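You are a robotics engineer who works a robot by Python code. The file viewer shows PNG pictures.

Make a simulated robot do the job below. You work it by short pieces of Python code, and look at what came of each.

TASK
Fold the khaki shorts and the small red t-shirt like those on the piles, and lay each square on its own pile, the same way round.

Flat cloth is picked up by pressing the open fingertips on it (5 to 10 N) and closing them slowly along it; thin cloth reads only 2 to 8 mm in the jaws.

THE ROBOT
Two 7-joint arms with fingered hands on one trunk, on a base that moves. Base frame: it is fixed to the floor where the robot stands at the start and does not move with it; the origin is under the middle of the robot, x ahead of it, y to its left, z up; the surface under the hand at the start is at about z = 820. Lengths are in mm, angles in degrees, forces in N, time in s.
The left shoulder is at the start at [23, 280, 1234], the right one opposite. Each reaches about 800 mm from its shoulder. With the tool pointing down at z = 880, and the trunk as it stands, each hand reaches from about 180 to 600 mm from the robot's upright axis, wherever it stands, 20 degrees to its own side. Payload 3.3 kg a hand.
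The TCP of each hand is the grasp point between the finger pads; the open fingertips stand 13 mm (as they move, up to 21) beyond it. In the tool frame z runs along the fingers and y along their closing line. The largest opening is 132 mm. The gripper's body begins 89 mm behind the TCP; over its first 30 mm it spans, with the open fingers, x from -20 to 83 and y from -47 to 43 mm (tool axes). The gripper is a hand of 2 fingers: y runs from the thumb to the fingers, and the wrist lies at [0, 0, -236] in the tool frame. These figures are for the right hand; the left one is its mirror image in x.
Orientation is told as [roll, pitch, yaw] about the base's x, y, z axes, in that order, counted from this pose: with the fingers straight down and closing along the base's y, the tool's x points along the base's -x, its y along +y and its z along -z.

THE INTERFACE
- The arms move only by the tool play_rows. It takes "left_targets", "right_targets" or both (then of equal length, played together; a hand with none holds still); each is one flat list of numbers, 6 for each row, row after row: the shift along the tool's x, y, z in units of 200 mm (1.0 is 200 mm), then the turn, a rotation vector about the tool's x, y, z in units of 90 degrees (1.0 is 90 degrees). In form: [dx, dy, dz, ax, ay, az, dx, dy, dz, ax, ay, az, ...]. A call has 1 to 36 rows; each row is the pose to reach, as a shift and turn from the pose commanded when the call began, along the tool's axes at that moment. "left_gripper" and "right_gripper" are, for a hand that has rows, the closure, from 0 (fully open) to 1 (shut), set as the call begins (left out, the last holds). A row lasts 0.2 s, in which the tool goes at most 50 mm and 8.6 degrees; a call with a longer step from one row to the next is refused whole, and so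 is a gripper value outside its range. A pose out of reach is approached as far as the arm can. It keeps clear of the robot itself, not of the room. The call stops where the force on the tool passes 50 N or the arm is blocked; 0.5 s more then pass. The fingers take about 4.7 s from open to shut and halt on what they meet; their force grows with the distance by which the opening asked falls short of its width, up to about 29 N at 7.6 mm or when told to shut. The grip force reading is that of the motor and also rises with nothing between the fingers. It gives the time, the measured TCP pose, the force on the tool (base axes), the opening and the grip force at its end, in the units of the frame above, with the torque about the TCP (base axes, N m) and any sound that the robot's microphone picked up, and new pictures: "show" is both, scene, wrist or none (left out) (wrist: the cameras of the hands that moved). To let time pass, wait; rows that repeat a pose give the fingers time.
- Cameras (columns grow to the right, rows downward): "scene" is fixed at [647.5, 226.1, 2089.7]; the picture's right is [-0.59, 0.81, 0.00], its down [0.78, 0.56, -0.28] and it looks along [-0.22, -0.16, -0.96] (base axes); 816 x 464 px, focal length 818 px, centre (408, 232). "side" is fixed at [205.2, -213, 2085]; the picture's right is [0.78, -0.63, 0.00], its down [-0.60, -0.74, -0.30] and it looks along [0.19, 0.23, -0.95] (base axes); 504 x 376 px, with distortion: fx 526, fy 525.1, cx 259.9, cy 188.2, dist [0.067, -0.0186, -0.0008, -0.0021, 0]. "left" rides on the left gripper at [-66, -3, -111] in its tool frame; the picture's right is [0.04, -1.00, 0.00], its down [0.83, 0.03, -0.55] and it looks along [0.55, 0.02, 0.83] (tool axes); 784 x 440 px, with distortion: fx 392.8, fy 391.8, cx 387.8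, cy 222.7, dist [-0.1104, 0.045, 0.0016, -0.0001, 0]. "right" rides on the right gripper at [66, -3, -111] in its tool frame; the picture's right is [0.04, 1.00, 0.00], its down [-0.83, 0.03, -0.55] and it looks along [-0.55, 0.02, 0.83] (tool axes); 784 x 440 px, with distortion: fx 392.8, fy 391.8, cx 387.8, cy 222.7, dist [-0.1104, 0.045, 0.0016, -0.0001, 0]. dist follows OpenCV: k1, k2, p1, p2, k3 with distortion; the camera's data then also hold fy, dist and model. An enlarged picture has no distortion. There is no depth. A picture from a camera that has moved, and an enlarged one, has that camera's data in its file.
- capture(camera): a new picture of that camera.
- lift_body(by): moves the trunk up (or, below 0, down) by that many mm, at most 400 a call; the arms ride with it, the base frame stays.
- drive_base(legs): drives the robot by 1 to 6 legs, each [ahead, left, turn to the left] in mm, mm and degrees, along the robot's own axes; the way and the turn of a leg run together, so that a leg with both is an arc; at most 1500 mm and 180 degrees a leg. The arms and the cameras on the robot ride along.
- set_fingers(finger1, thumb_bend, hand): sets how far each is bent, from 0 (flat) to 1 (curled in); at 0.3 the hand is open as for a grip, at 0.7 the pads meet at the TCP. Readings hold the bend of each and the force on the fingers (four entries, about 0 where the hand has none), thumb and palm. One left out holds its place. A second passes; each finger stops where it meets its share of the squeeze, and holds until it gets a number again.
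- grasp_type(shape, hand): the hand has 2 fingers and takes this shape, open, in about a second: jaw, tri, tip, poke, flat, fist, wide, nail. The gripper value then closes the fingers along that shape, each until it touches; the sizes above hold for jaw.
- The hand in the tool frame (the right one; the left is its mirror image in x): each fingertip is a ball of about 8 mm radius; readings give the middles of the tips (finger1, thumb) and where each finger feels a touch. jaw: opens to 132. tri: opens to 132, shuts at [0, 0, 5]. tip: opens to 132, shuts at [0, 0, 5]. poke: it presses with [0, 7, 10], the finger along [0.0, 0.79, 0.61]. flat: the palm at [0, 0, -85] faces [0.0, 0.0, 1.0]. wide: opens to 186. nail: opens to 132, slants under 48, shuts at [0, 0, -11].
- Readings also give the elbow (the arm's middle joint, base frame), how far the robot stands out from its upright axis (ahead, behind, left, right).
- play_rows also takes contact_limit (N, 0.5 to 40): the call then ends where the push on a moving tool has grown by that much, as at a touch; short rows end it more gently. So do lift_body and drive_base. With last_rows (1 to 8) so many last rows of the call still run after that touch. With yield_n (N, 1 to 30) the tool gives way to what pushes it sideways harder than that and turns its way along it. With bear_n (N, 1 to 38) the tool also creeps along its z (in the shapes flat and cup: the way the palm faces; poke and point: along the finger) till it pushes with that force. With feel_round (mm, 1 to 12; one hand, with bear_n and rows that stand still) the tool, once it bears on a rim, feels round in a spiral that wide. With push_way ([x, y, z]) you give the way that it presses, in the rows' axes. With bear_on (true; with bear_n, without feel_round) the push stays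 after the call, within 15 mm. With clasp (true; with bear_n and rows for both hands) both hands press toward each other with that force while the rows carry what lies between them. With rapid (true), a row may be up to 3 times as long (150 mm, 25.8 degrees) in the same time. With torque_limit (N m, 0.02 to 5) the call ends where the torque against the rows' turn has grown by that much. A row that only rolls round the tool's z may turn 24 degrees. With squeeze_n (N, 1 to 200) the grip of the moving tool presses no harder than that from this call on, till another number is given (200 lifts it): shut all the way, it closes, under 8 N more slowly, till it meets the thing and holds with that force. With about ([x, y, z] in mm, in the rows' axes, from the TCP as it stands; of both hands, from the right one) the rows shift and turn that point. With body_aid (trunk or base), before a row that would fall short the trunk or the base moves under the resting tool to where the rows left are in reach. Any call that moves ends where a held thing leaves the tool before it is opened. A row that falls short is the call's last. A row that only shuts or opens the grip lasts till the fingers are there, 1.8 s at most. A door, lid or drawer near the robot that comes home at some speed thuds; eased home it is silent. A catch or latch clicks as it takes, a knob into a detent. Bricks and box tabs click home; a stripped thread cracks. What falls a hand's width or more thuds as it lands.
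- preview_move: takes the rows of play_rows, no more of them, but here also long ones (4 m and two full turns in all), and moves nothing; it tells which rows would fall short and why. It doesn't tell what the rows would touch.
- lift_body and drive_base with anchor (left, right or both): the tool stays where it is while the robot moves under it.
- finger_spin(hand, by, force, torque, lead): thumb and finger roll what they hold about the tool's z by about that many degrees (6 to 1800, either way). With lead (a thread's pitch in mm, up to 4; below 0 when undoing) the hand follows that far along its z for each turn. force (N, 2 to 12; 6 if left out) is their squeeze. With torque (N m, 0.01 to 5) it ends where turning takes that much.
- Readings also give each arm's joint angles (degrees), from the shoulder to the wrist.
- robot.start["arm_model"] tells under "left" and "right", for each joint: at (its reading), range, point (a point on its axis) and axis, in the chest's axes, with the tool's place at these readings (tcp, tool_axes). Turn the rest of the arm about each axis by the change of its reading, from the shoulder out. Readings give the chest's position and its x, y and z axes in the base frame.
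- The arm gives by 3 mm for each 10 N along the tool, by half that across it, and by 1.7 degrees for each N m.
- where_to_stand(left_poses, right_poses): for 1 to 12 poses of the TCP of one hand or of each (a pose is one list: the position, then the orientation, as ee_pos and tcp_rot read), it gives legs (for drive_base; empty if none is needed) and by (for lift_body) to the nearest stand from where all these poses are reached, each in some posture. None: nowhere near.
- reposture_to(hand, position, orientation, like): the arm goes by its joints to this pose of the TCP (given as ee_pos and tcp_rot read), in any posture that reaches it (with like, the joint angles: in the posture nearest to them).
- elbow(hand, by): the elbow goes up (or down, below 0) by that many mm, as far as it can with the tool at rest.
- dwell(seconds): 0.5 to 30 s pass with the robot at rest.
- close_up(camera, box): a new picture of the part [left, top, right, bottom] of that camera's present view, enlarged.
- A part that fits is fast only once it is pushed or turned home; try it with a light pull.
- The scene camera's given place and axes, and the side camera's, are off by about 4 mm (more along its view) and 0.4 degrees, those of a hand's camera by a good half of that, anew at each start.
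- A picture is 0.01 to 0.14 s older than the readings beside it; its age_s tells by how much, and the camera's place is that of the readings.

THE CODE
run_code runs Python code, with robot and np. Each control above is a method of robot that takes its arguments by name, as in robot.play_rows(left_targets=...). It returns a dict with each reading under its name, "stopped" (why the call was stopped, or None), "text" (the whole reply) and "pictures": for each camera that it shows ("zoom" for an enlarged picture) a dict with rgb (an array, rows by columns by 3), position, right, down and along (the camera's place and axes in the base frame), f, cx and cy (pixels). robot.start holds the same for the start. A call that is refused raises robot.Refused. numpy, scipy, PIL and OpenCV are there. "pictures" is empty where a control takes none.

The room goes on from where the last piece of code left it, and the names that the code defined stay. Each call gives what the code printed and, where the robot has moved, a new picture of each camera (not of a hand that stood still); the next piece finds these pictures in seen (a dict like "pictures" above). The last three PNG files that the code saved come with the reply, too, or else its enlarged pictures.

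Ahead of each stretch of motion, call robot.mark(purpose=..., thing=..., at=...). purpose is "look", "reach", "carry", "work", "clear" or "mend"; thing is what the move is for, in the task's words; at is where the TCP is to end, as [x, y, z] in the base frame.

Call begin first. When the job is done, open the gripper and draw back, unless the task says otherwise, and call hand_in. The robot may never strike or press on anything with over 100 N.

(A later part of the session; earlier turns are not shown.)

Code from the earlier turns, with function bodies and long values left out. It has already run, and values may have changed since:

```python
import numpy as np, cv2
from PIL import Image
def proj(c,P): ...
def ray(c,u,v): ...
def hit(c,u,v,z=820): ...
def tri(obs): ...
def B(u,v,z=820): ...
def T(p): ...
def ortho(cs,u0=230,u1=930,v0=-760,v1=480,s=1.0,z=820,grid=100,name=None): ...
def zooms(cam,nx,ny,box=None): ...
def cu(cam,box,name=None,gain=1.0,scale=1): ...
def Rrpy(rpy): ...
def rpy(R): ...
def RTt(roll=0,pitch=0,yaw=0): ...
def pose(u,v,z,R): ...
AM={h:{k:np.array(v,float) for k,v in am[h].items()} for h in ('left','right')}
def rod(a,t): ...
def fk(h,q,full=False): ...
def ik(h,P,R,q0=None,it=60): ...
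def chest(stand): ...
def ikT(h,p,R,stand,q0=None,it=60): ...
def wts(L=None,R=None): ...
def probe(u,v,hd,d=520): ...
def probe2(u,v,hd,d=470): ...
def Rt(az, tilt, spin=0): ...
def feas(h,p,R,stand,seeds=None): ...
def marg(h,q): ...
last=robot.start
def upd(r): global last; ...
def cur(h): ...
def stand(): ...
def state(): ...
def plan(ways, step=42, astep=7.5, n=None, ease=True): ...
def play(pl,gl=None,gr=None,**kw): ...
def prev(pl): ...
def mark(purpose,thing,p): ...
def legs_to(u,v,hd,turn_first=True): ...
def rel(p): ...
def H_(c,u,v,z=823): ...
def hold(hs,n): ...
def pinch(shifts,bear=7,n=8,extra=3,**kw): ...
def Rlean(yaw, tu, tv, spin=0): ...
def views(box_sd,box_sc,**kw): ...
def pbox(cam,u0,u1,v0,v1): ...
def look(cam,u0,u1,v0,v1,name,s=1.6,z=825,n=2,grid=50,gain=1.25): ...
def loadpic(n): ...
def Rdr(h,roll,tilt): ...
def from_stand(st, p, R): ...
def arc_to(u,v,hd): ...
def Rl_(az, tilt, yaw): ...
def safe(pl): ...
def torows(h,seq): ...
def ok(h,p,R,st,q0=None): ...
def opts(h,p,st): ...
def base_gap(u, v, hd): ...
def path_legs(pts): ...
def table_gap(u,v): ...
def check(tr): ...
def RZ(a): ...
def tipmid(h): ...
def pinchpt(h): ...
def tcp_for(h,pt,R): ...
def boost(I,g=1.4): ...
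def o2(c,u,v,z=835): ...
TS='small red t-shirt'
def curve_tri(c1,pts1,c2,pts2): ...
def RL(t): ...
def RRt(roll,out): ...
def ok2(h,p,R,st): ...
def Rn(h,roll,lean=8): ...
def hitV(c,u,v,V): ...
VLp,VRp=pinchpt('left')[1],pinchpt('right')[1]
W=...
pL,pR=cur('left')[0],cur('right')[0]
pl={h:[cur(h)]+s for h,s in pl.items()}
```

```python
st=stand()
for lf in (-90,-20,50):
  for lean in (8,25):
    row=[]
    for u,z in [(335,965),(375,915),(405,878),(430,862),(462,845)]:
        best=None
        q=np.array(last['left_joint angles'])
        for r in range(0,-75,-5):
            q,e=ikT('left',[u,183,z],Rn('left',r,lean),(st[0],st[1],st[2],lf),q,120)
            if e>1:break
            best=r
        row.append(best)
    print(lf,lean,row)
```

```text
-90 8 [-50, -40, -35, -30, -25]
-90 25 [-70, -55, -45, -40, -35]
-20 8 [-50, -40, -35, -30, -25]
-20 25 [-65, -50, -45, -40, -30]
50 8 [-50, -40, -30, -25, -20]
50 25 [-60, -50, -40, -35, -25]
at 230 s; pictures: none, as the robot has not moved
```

```python
LN=28
pl=plan({'left':[([480,192,856],Rn('left',0,LN)),([480,188,840],None)],'right':[([478,-152,856],Rn('right',0,LN)),([478,-148,840],None)]},step=22,astep=6)
if safe(pl):
    play(pl); play(hold(['left','right'],6),bear_n=7); state()
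    mark('work',TS,[338,183,968])
    pinch({'left':[-16,0,0],'right':[-16,0,0]},bear=7,n=6,extra=3); state()
    pL,pR=cur('left')[0],cur('right')[0]
    pl=plan({'left':[(pL+[-12,1,25],None),(pL+[-122,3,134],Rn('left',-48,LN))],'right':[(pR+[-12,-1,25],None),(pR+[-120,-3,130],Rn('right',-48,LN))]},step=20,astep=5)
    if safe(pl): play(pl,show='wrist')
state()
```

```text
t 233.7 stop None stand [ 56.7  18.2   0.4 -87.5]
  left [480.5 184.7 835.1] z [ 0.   -0.47 -0.88] y [-1. -0. -0.] F [-0.1  1.6  6.9] gap 34.6 grip 0.1 tips [[0.6, 25.8, 4.6], [-0.2, -25.9, 5.0]] q [  99.   38. -111.   96.  -48.   18.  -28.]
  right [ 478.9 -143.2  833.3] z [ 0.    0.47 -0.88] y [-1. -0. -0.] F [0.3 0.1 3.1] gap 27.1 grip 3.9 tips [[-0.1, 14.1, 2.1], [-0.8, -17.9, 3.5]] q [  99.   39. -111.   98.  -48.   17.  -27.]
t 236.0 stop None stand [ 56.7  18.2   0.4 -87.4]
  left [465.6 183.4 835.6] z [ 0.01 -0.47 -0.88] y [-1.   -0.   -0.01] F [1.  0.  6.2] gap 0.0 grip 29.2 tips [[-0.3, 9.1, 4.7], [0.3, -7.7, 5.2]] q [  99.   41. -110.  101.  -48.   15.  -26.]
  right [ 463.9 -141.3  832.1] z [ 0.01  0.47 -0.88] y [-1.   -0.   -0.01] F [2.3 0.1 8. ] gap 15.2 grip 28.5 tips [[0.2, 7.8, 1.0], [0.1, -10.3, 1.4]] q [  99.   41. -110.  102.  -48.   14.  -26.]
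t 239.4 stop None stand [ 56.7  18.2   0.4 -87.4]
  left [343.4 187.1 967.5] z [-0.66 -0.47 -0.59] y [-0.67 -0.    0.75] F [0.2 0.1 0.2] gap 0.0 grip 13.0 tips [[0.0, 10.6, 6.9], [0.2, -6.0, 5.6]] q [ 111.   32. -115.   90.  -70.   70.  -16.]
  right [ 343.8 -144.7  960.4] z [-0.66  0.47 -0.59] y [-0.67  0.    0.75] F [ 0.   0.3 -0.5] gap 12.5 grip 29.1 tips [[0.4, 7.4, 3.3], [0.5, -9.4, 2.1]] q [ 110.   32. -114.   91.  -68.   68.  -14.]
at 240 s; pictures: scene, right, left, side
```

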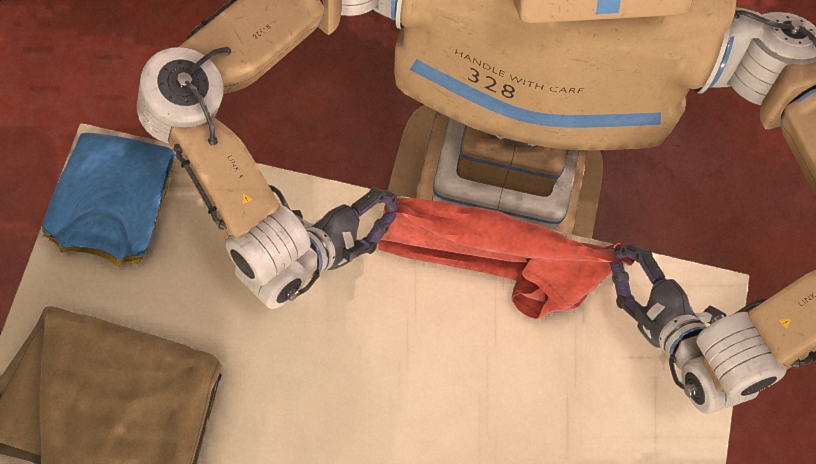

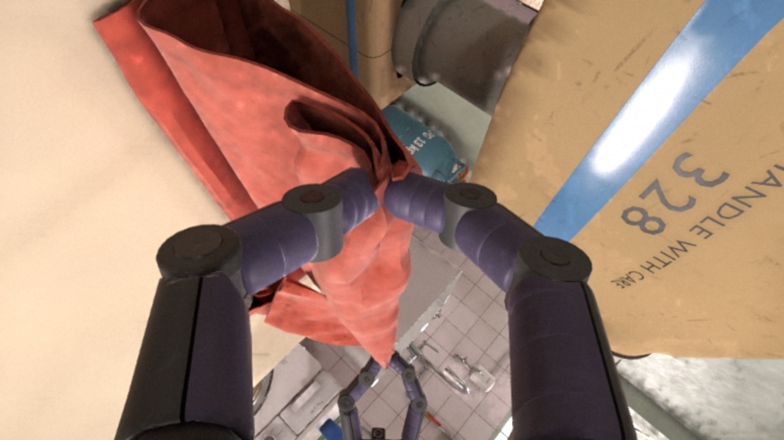

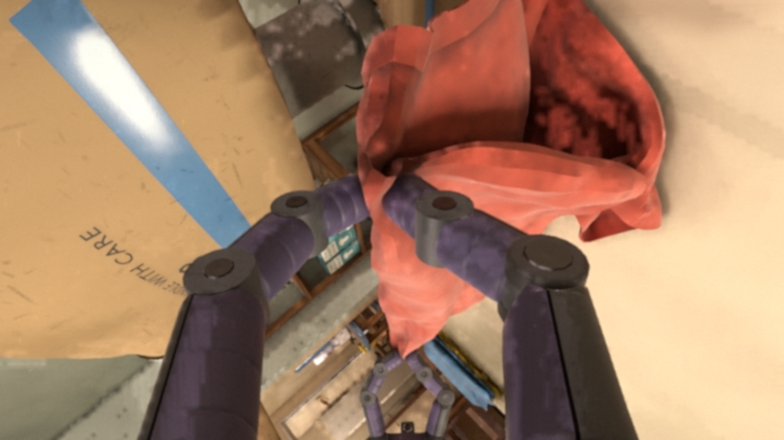

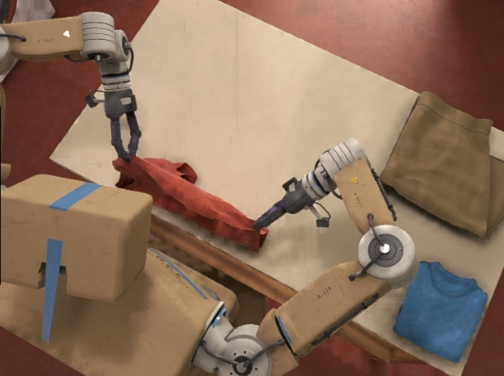

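```python
z1=cu('scene',[370,185,645,330],'a.png',1.5,1.4)
z2=cu('side',[105,140,280,260],'b.png',1.9,2)
z3=cu('right',[80,0,440,370],'c.png',1.3,1.6)
```

```text
at 240 s; pictures: a.png, b.png, c.png
```

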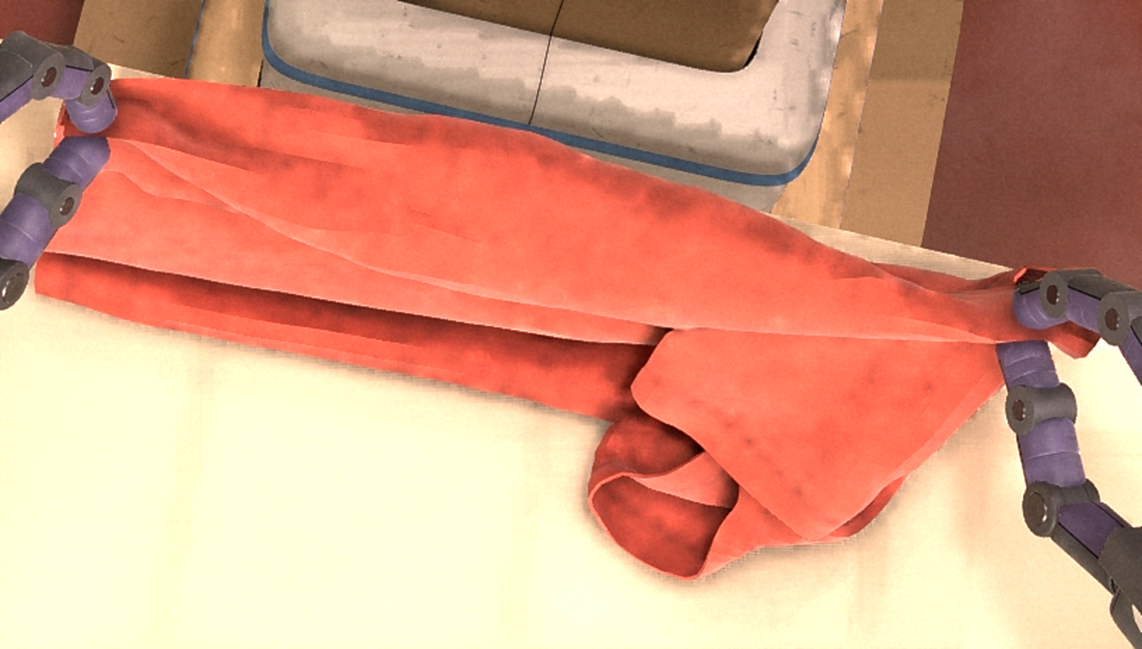

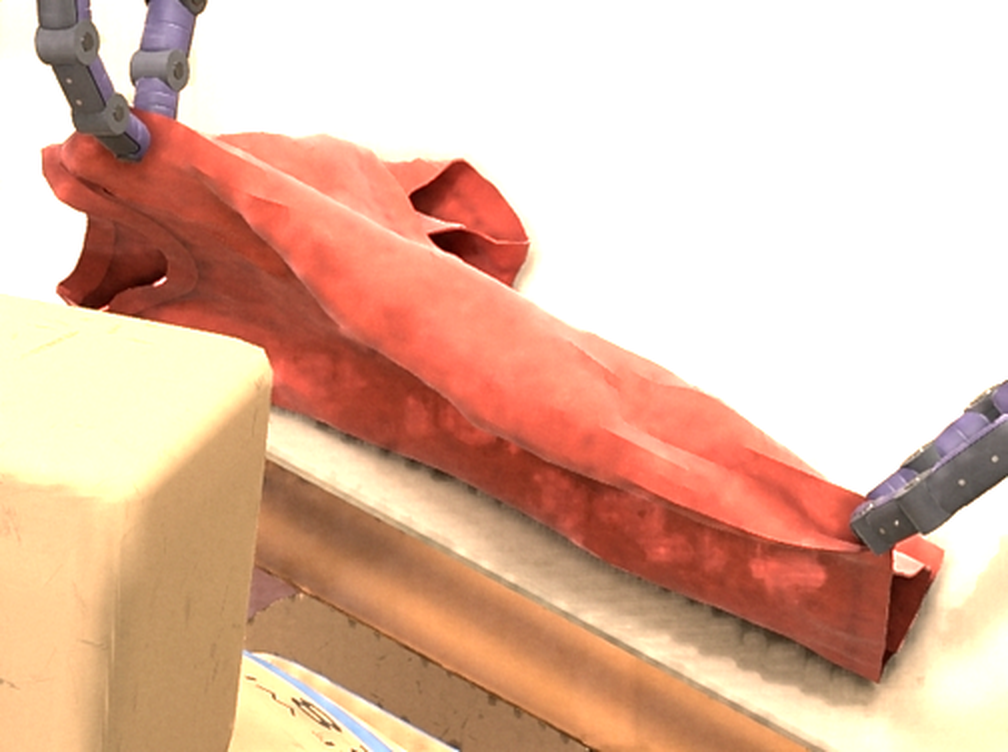

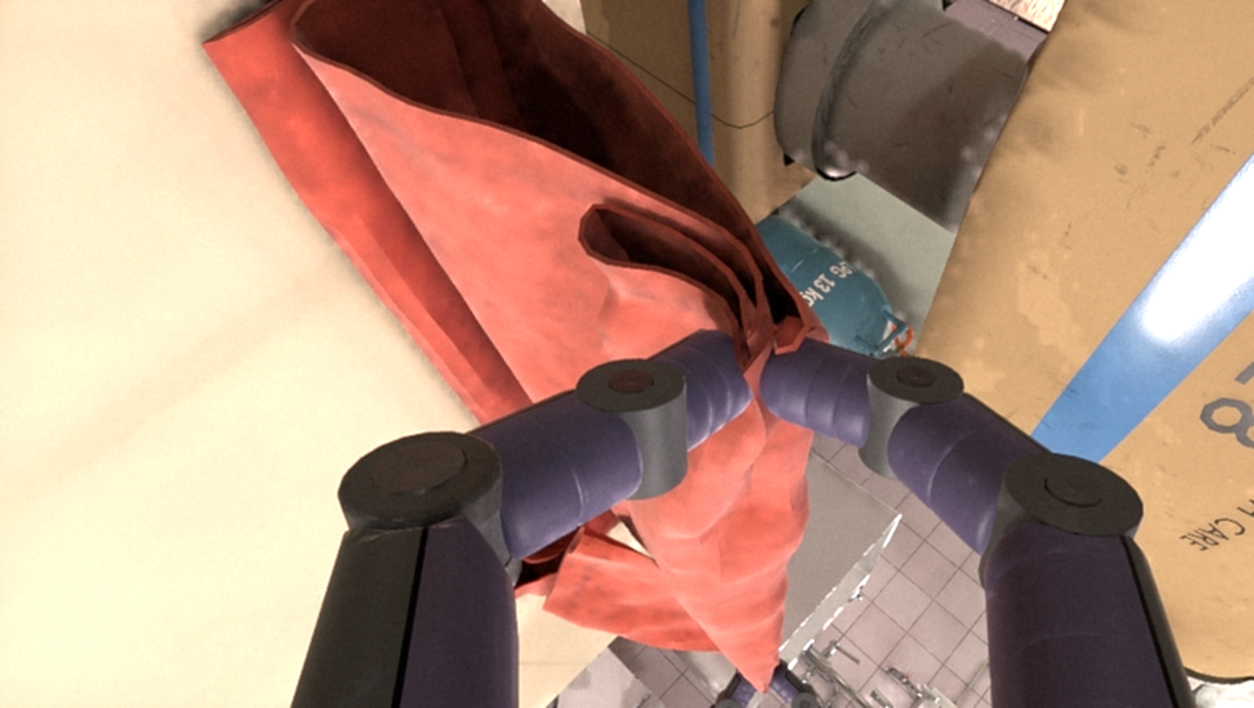

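```python
L_=seen['left']
for n,obs in [('sleeve2 tip',[(z1,805/1.4,540/1.4),(z3,545/1.6,607/1.6),(L_,650,183)]),('sleeve2 low',[(z1,637/1.4,395/1.4),(z3,583/1.6,533/1.6)]),('sleeve1 tip',[(z1,697/1.4,578/1.4),(L_,660,226)]),('sleeve1 low',[(z1,590/1.4,497/1.4),(L_,582,240),(z2,528/2,242/2)]),('flap1 hem',[(z1,36/1.4,292/1.4),(z3,204/1.6,42/1.6)]),('bulge hem',[(z1,48/1.4,250/1.4),(z3,293/1.6,35/1.6)])]:
    X,r=tri(obs);print(n,T(X).round(),r)
print('flap2 hem end',hitV(z3,583/1.6,230/1.6,-158),'near fold',H_(z2,878/2,681/2,824),H_(z2,430/2,465/2,824))
print(pinchpt('left'),pinchpt('right'))
z4=cu('left',[340,0,700,380],'a.png',1.3,1.6)
```

```text
sleeve2 tip [402. 141. 850.] [array([ 5.6, -4.8]), array([-6. ,  1.9]), array([-5.7,  0.7])]
sleeve2 low [365.  66. 865.] [array([ 1.7, -6.6]), array([-4.3,  2.4])]
sleeve1 tip [424. 104. 833.] [array([0.1, 0. ]), array([0.1, 0.1])]
sleeve1 low [402.  61. 843.] [array([ 5.5, -6.1]), array([5.3, 3.4]), array([2.2, 1.7])]
flap1 hem [ 371. -163.  825.] [array([ 0.7, -1.5]), array([-3.4,  0.5])]
bulge hem [ 356. -162.  833.] [array([ 0.3, -1. ]), array([-1.9,  0.5])]
flap2 hem end [ 346.6 -158.   916. ] near fold [ 309.8 -158.8  824. ] [299.9  53.7 824. ]
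[337.78379354 184.04768259 965.56479915] [ 342.5277282  -143.81854941  957.92307448]
at 240 s; pictures: a.png
```

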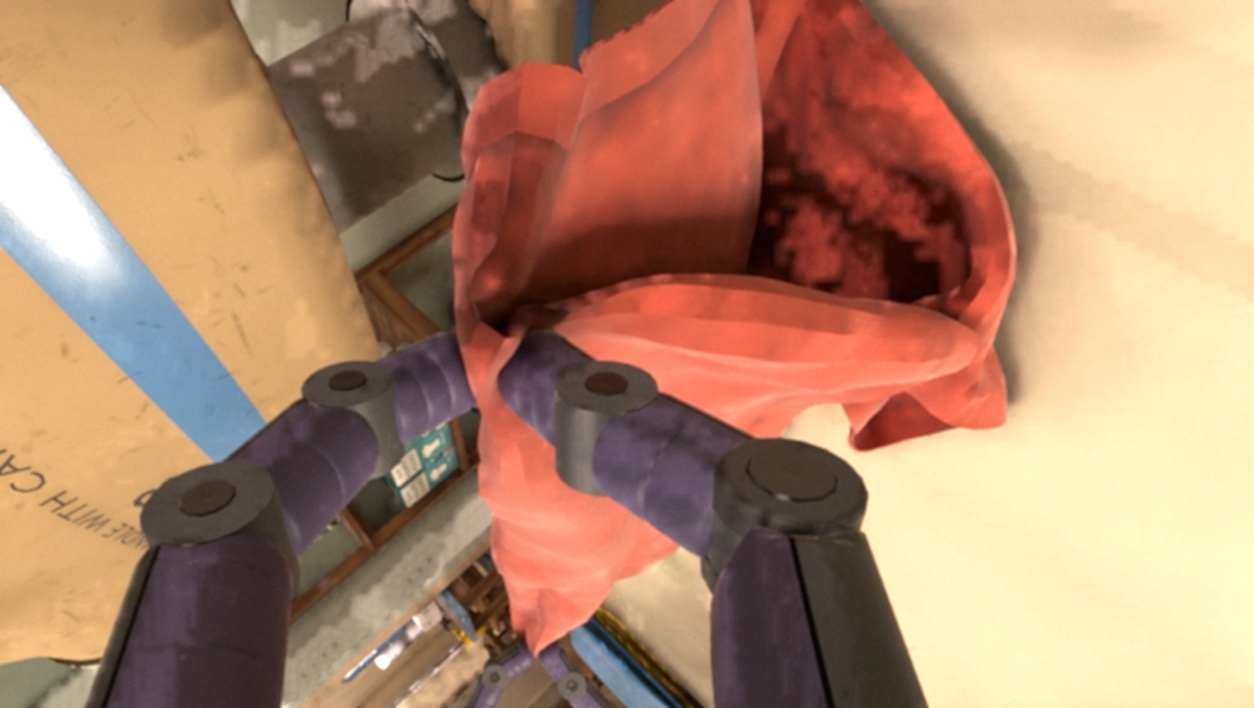

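```python
VLp,VRp=184,-144
pl=plan({'left':[tcp_for('left',[330,VLp,985],Rn('left',-55,LN))],'right':[tcp_for('right',[338,VRp,964],Rn('right',-52,LN))]},step=8,astep=3)
if safe(pl): play(pl,show='wrist')
state()
z1=cu('scene',[370,185,645,330],'a.png',1.5,1.4)
```

```text
t 241.4 stop None stand [ 56.7  18.2   0.4 -88. ]
  left [336.1 187.3 986.8] z [-0.73 -0.47 -0.5 ] y [-0.57  0.    0.82] F [0.2 0.  0.1] gap 0.0 grip 13.2 tips [[0.7, 10.7, 8.1], [0.2, -6.0, 5.6]] q [ 114.   27. -122.   87.  -69.   80.  -18.]
  right [ 339.4 -144.6  966. ] z [-0.7   0.47 -0.54] y [-0.61  0.    0.79] F [0.  0.5 0. ] gap 12.5 grip 28.7 tips [[0.4, 7.4, 3.3], [0.5, -9.4, 2.1]] q [ 110.   30. -116.   89.  -69.   72.  -16.]
at 242 s; pictures: scene, right, left, side, a.png
```

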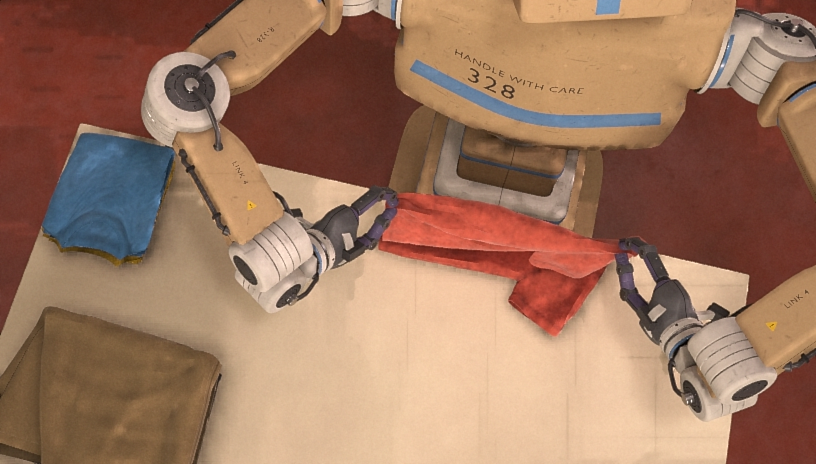

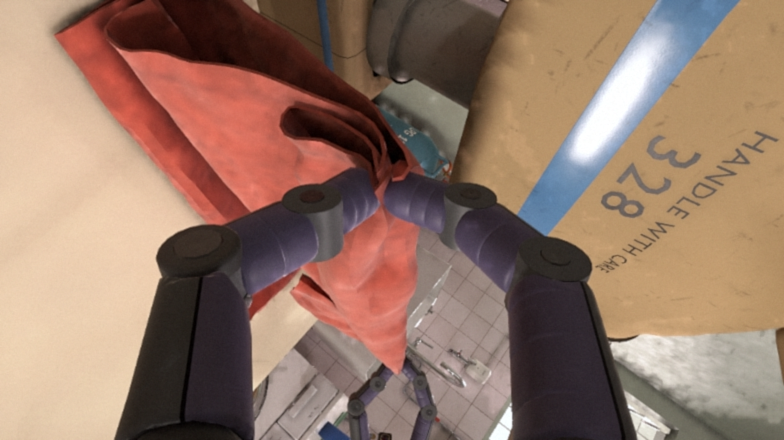

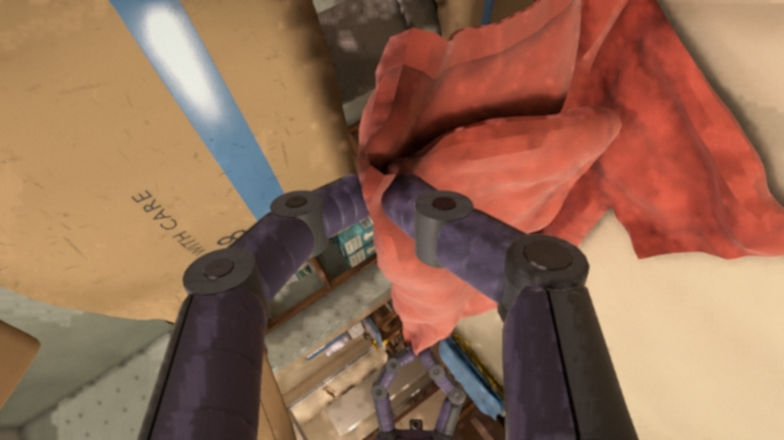

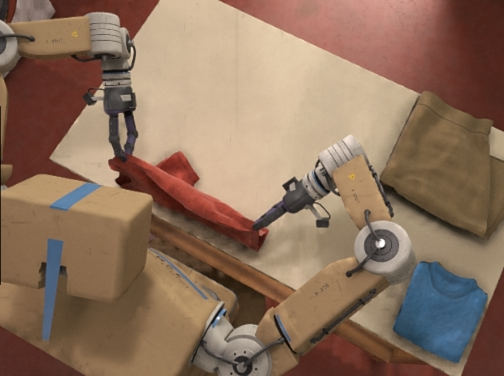

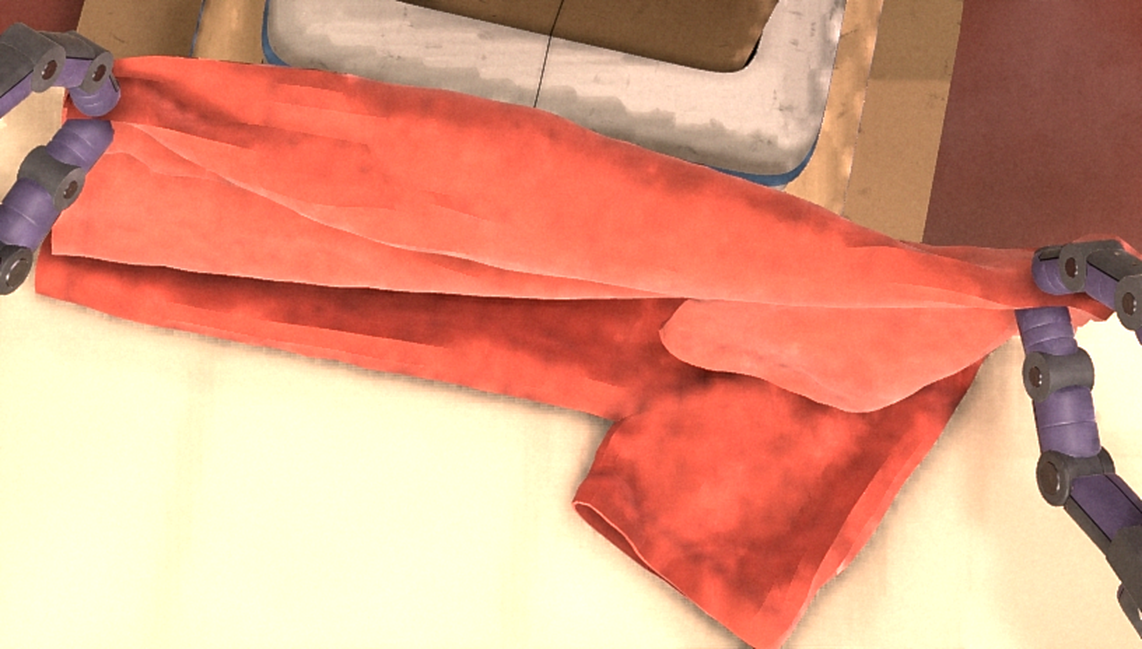

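```python
W={'left':[tcp_for('left',[u,VLp,z],Rn('left',r,LN)) for u,z,r in [(343,955,-53),(378,924,-50),(410,886,-45),(432,864,-40),(461,850,-31)]],
   'right':[tcp_for('right',[u,VRp,z],Rn('right',r,LN)) for u,z,r in [(350,945,-52),(378,915,-50),(408,878,-45),(430,860,-40),(461,847,-31)]]}
pl=plan(W,step=12,astep=4)
mark('work',TS,[461,184,850])
if safe(pl): play(pl,show='wrist')
state()
look('scene',230,620,-220,280,'a.png',s=2,z=835,gain=1.3)
```

```text
t 247.8 stop None stand [ 56.7  18.1   0.4 -88. ]
  left [466.4 187.2 853. ] z [-0.45 -0.47 -0.76] y [-0.86 -0.    0.51] F [0.1 0.3 0.4] gap 0.0 grip 13.4 tips [[0.6, 11.6, 6.1], [-0.8, -7.2, 5.5]] q [ 102.   15. -134.   59.  -50.   69.  -28.]
  right [ 461.6 -144.1  849.5] z [-0.46  0.47 -0.75] y [-0.86 -0.01  0.51] F [-0.1  0.2  0.1] gap 12.5 grip 29.3 tips [[0.4, 7.4, 3.3], [-0.1, -10.0, 1.6]] q [ 101.   17. -130.   61.  -53.   66.  -29.]
at 248 s; pictures: scene, right, left, side, a.png
```

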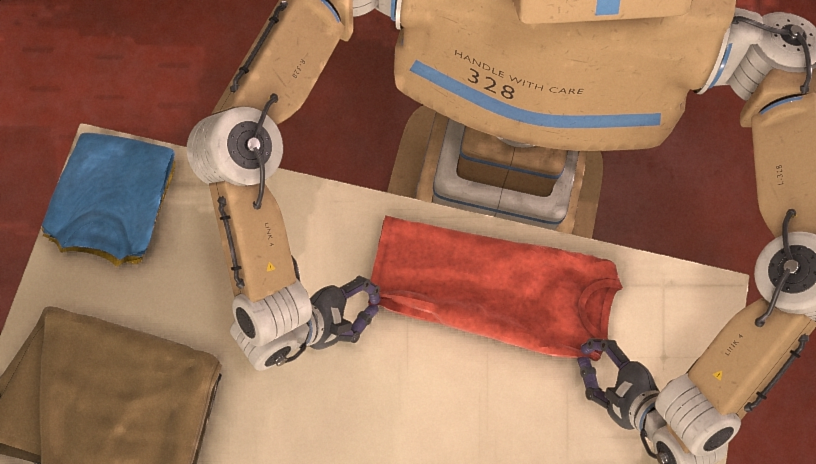

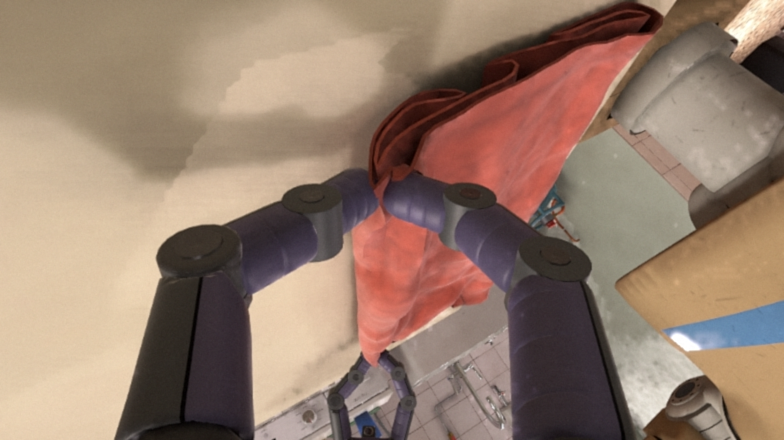

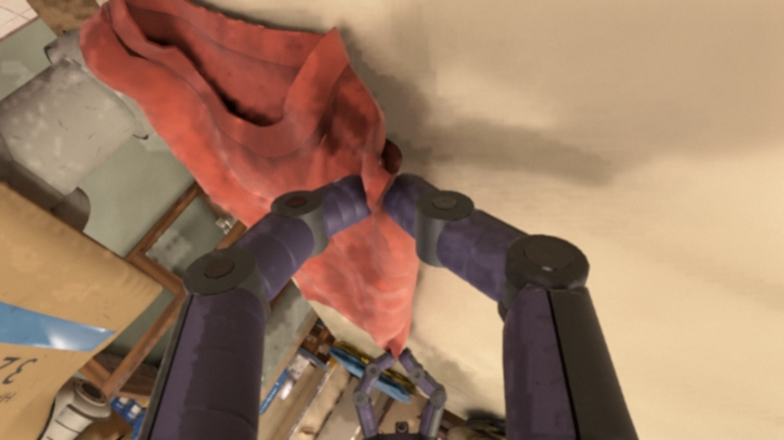

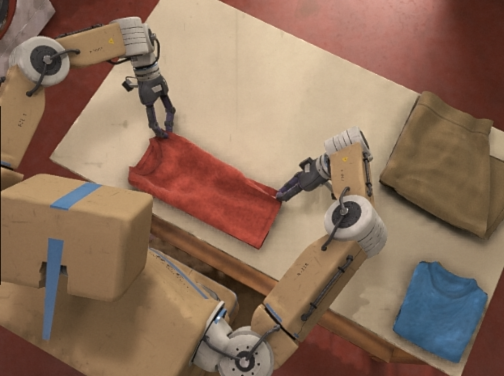

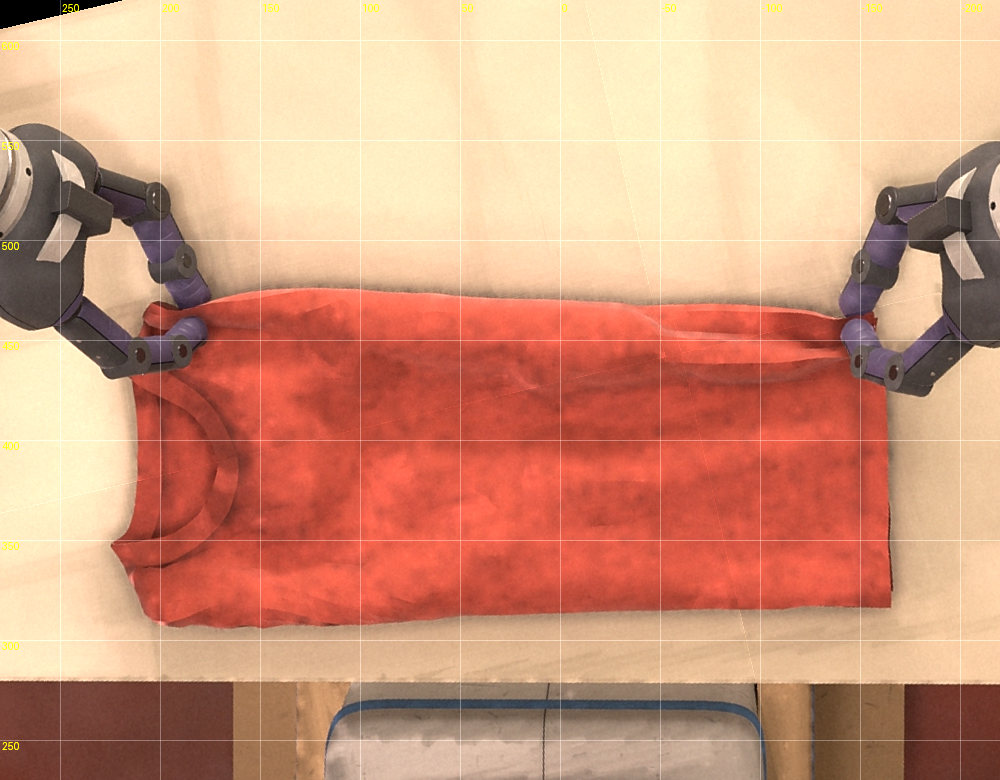

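```python
state()
```

```text
t 247.8 stop None stand [ 56.7  18.1   0.4 -88. ]
  left [466.4 187.2 853. ] z [-0.45 -0.47 -0.76] y [-0.86 -0.    0.51] F [0.1 0.3 0.4] gap 0.0 grip 13.4 tips [[0.6, 11.6, 6.1], [-0.8, -7.2, 5.5]] q [ 102.   15. -134.   59.  -50.   69.  -28.]
  right [ 461.6 -144.1  849.5] z [-0.46  0.47 -0.75] y [-0.86 -0.01  0.51] F [-0.1  0.2  0.1] gap 12.5 grip 29.3 tips [[0.4, 7.4, 3.3], [-0.1, -10.0, 1.6]] q [ 101.   17. -130.   61.  -53.   66.  -29.]
at 248 s; pictures: none, as the robot has not moved
```

```python
zs=look('scene',230,620,-220,280,'a.png',s=2)
zs2=look('side',230,620,-220,280,'b.png',s=2)
c=robot.capture(camera='scene')['pictures']['scene']; Image.fromarray(c['rgb']).resize((1632,928),Image.LANCZOS).save('c.png')
print(pinchpt('left'),pinchpt('right'))
print(last['text'])
```

```text
[461.83391217 184.6072843  849.6845031 ] [ 461.60945383 -143.07622017  846.92422993]
time_s: 247.8
left_ee_pos: [358.0, 352.7, 853.0]
left_tcp_rot: [34.1, 23.4, 128.0]
left_contact_force: [0.0, 0.3, 0.4]
left_torque: [0.06, 0.08, -0.01]
left_finger_gap: 0.0
left_finger_force: 13.4
left_shape: jaw
left_bend: [0.68, 0.7]
left_finger forces: [0.0, 0.1, 0.0, 0.0, 0.0, 0.0]
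left_fingertips: [[0.6, 11.6, 6.1], [-0.8, -7.2, 5.5]]
left_joint angles: [102.5, 15.1, -134.0, 59.0, -50.1, 68.8, -27.8]
left_elbow: [203.0, 471.0, 1177.0]
right_ee_pos: [481.5, 45.2, 849.5]
right_tcp_rot: [34.3, -24.2, 97.5]
right_contact_force: [-0.2, 0.1, 0.1]
right_torque: [-0.01, -0.02, 0.01]
right_finger_gap: 12.5
right_finger_force: 29.3
right_shape: jaw
right_bend: [0.72, 0.67]
right_finger forces: [0.0, 0.1, 0.0, 0.0, 0.0, 0.0]
right_fingertips: [[0.4, 7.4, 3.3], [-0.1, -10.0, 1.6]]
right_joint angles: [101.4, 16.9, -130.1, 60.9, -53.0, 65.7, -29.2]
right_elbow: [468.0, -156.0, 1172.0]
left joints allow a turn about the tool's z of: [160.0, -230.0]
right joints allow a turn about the tool's z of: [230.0, -160.0]
trunk travel left (down, up): [-428.0, 333.0]
robot x, y, heading: [45.3, 38.6, 23.1]
stands out: [580.0, 290.0, 410.0, 420.0]
chest position: [58.6, 43.9, 1145.6]
chest axes: [[0.9195, 0.3903, -0.046], [-0.3907, 0.9205, 0.0001], [0.0424, 0.0178, 0.9989]]
stops so far: 1
at 248 s; pictures: a.png, b.png, c.png
```

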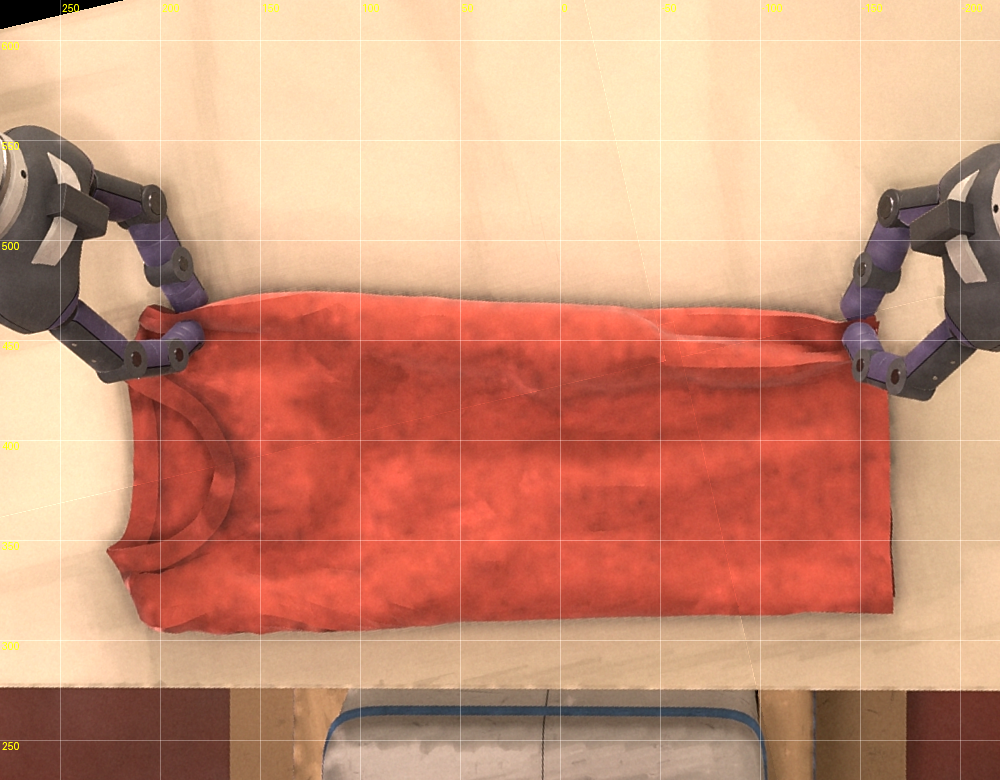

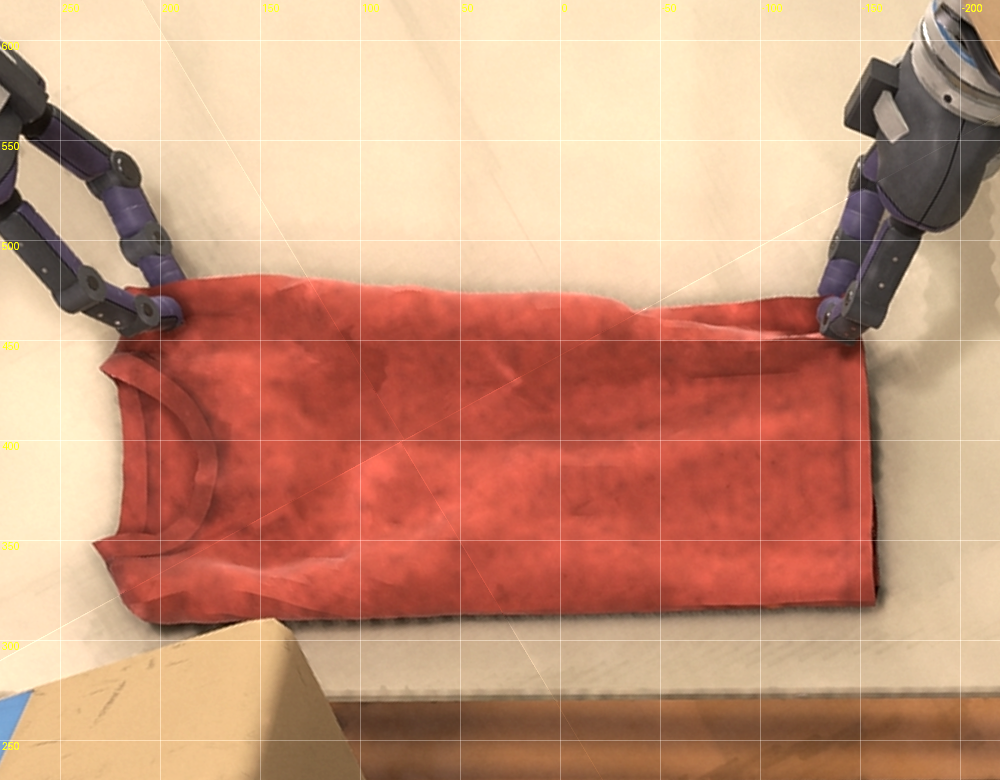

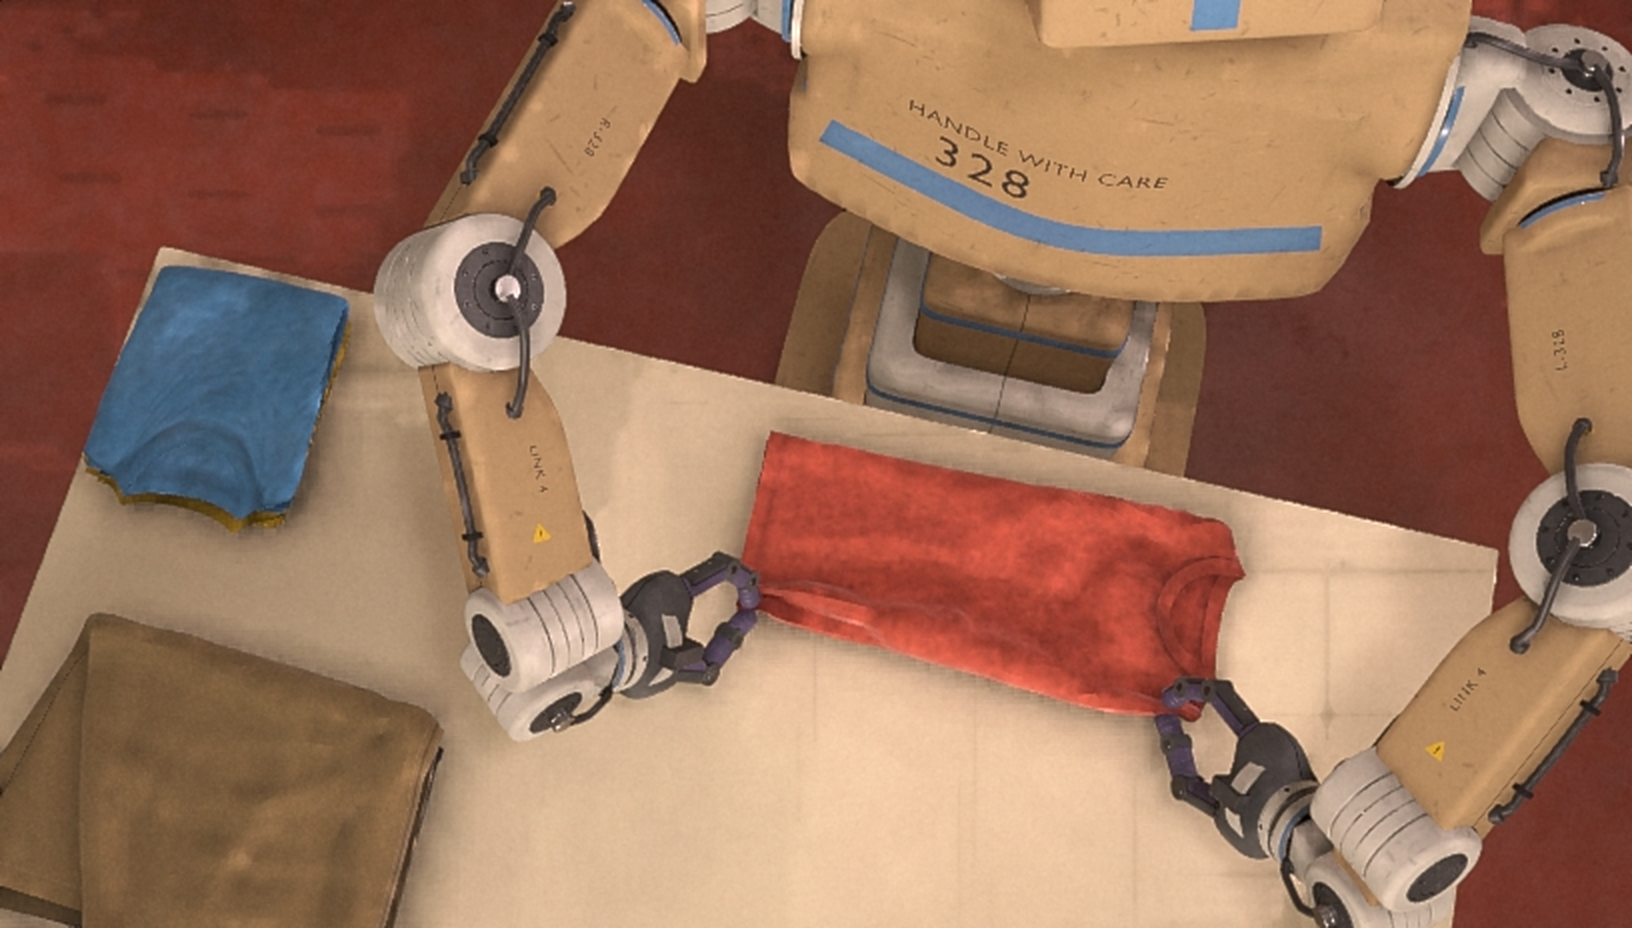

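```python
pL,RL=cur('left');pR,RR=cur('right')
mark('clear',TS,[470,190,920])
pl={'left':[(pL+[d,0,0],RL) for d in (1,3,6,9,11,12)],'right':[(pR+[d,0,0],RR) for d in (1,3,6,9,11,12)]}
if safe(pl):
    r=play(pl,gl=0.76,gr=0.76); state()
    pl=plan({'left':[(pL+[16,4,25],Rn('left',-25,28)),(pL+[10,15,75],Rn('left',-12,24))],'right':[(pR+[16,-4,25],Rn('right',-25,28)),(pR+[10,-15,78],Rn('right',-12,24))]},step=25)
    if safe(pl): r=play(pl); state()
zs=look('scene',230,620,-220,280,'a.png',s=2)
zs2=look('side',230,620,-220,280,'b.png',s=2)
```

```text
t 249.2 stop None stand [ 56.7  18.1   0.4 -88. ]
  left [478.5 187.  853. ] z [-0.45 -0.47 -0.76] y [-0.86 -0.    0.51] F [-0.1  0.4  0.4] gap 33.0 grip 0.1 tips [[-0.2, 24.6, 5.0], [-0.5, -25.4, 5.7]] q [ 102.   12. -138.   53.  -48.   74.  -28.]
  right [ 473.9 -144.5  850.2] z [-0.46  0.47 -0.75] y [-0.86 -0.01  0.52] F [-0.2  0.1  0.1] gap 31.4 grip 0.0 tips [[0.3, 23.7, 6.0], [-0.4, -24.9, 4.7]] q [ 101.   14. -134.   55.  -51.   71.  -30.]
t 250.7 stop None stand [ 56.7  18.2   0.4 -88. ]
  left [475.2 202.7 929.2] z [-0.19 -0.41 -0.89] y [-0.98  0.    0.21] F [0.1 0.3 0.2] gap 33.0 grip 0.1 tips [[-0.2, 24.6, 5.0], [-0.5, -25.4, 5.7]] q [ 118.   30. -122.   86.  -54.   46.  -24.]
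  right [ 470.5 -159.   927.5] z [-0.18  0.4  -0.9 ] y [-0.98  0.    0.2 ] F [-0.1  0.   0.4] gap 31.4 grip 0.1 tips [[0.3, 23.7, 6.0], [-0.4, -24.9, 4.7]] q [ 117.   31. -118.   89.  -58.   42.  -23.]
at 251 s; pictures: scene, right, left, side, a.png, b.png
```

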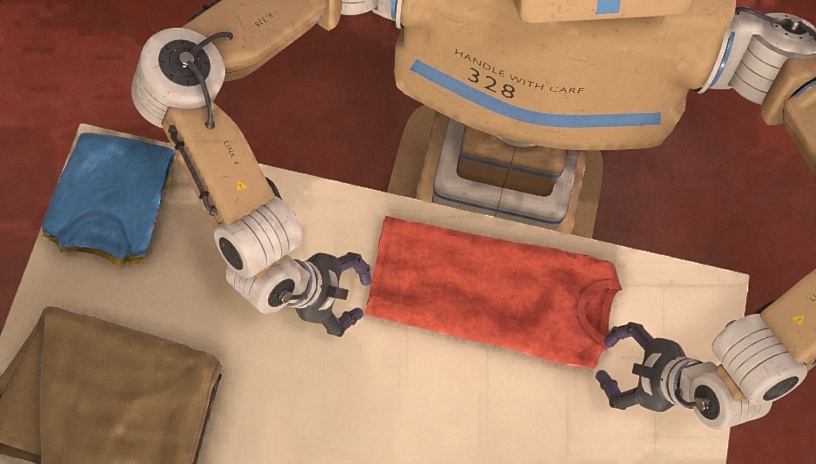

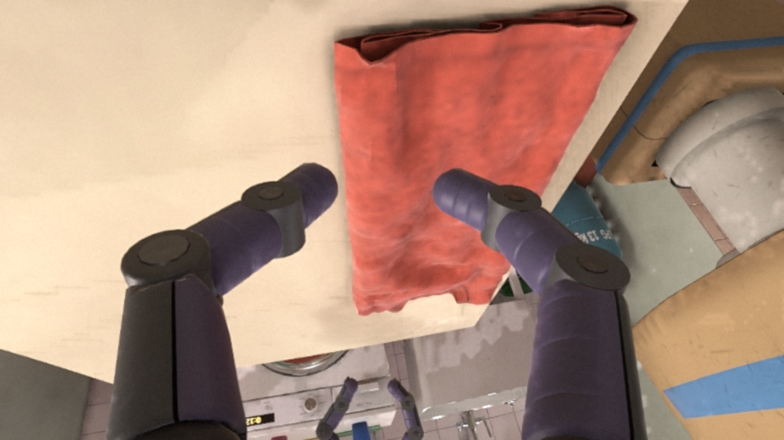

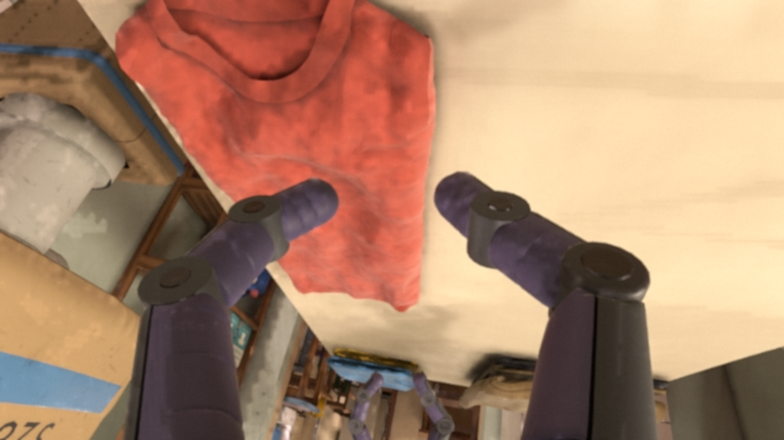

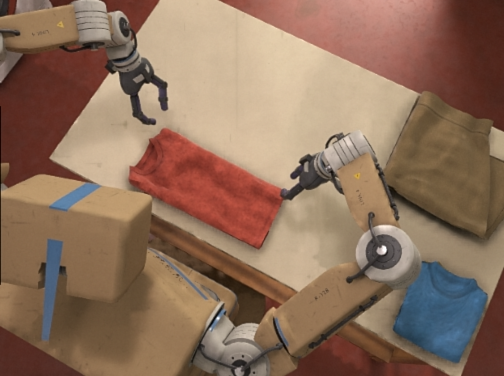

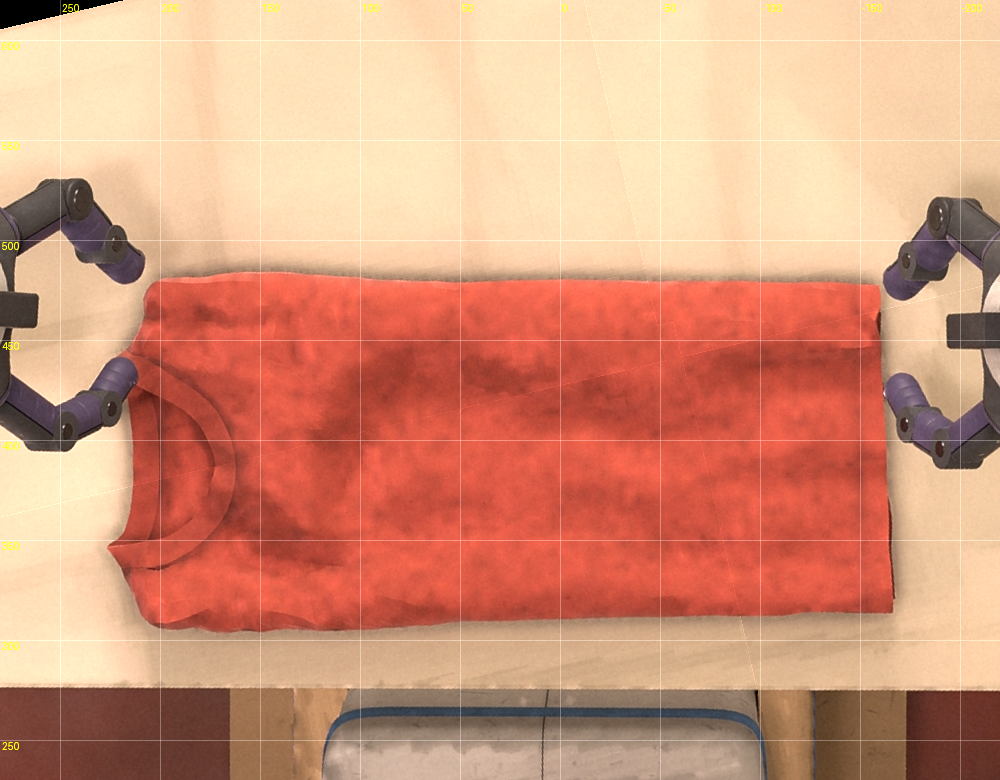

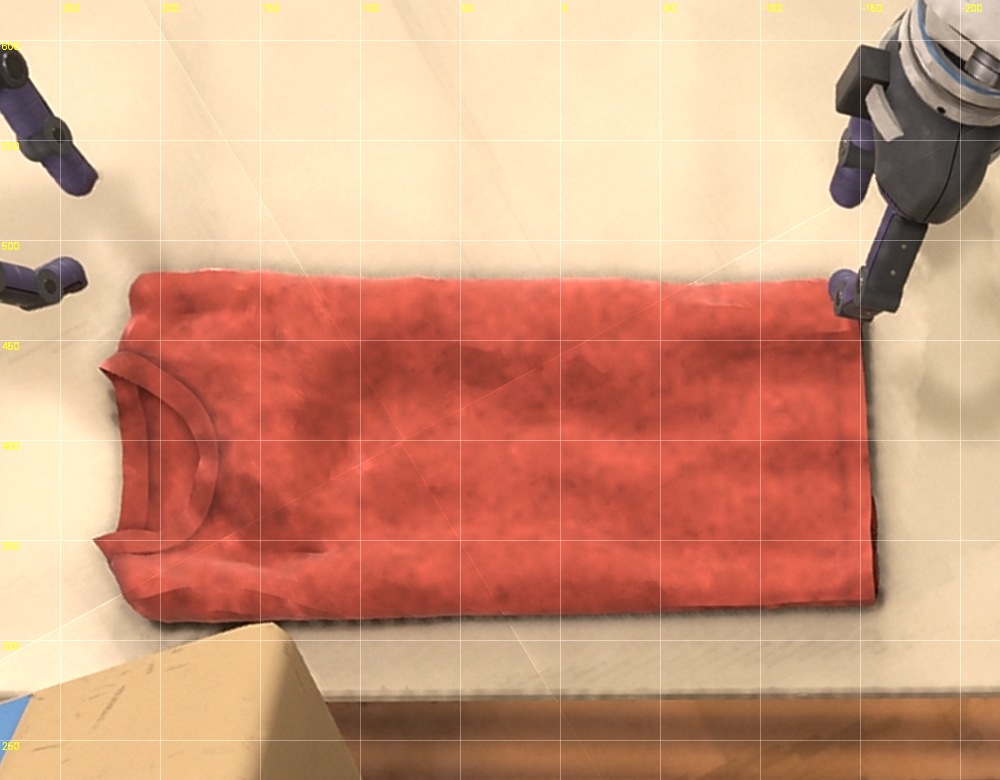

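```python
print(AM['left']['range'].T,AM['right']['range'].T)
def track(h,seq,sts,q0):
    q=np.array(q0,float);Q=[];E=[];PT=[]
    for (p,R),st in zip(seq,sts):
        q,e=ikT(h,p,R,st,q,30);Q.append(q.copy());E.append(e);PT.append(fk(h,q,True)[2])
    return np.array(Q),np.array(E),np.array(PT)
def margin(h,q):
    r=AM[h]['range'];return np.minimum(q-r[:,0],r[:,1]-q).min()
res=[]
for hd in (10,20,30,40):
  for U0 in (-40,10):
    for V0 in (-260,-200,-140,-80):
      for lf in (-88,0):
        st=(U0,V0,hd,lf)
        for ll,lr in ((15,15),(5,22),(25,5)):
            row=[];ok=True
            for h,u,l in (('left',344,ll),('right',448,lr)):
                R=RZ(90)@Rn(h,0,l)
                q,e=ikT(h,[u,28,840],R,st,last[h+'_joint angles'],80);pts=fk(h,q,True)[2]
                ok&=e<1 and all((x[0]>240 or abs(x[1])>290) for x in pts[4:]) and q[3]>25 and q[1]>-9
                row.append((q.round(),pts[5].round(),round(margin(h,q))))
                if not ok: break
            if ok: res.append((st,ll,lr,row))
print(len(res))
for st,ll,lr,row in res[:70]: print(st,ll,lr,*[f'{a} {b} {c}' for a,b,c in row])
```

```text
[[ -66.  -13. -147.    2.  -84. -115. -172.]
 [ 170.  147.  147.  144.   84.  115.  172.]] [[ -66.  -13. -147.    2.  -84. -115. -172.]
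 [ 170.  147.  147.  144.   84.  115.  172.]]
1
(10, -200, 40, -88) 25 5 [ 100.   -5. -109.   94.  -57.  -13.   58.] [320.  21. -85.] 8 [ 107.   -8. -142.   56.  -46.   47.  -65.] [ 491. -123.  -61.] 5
at 251 s; pictures: none, as the robot has not moved
```

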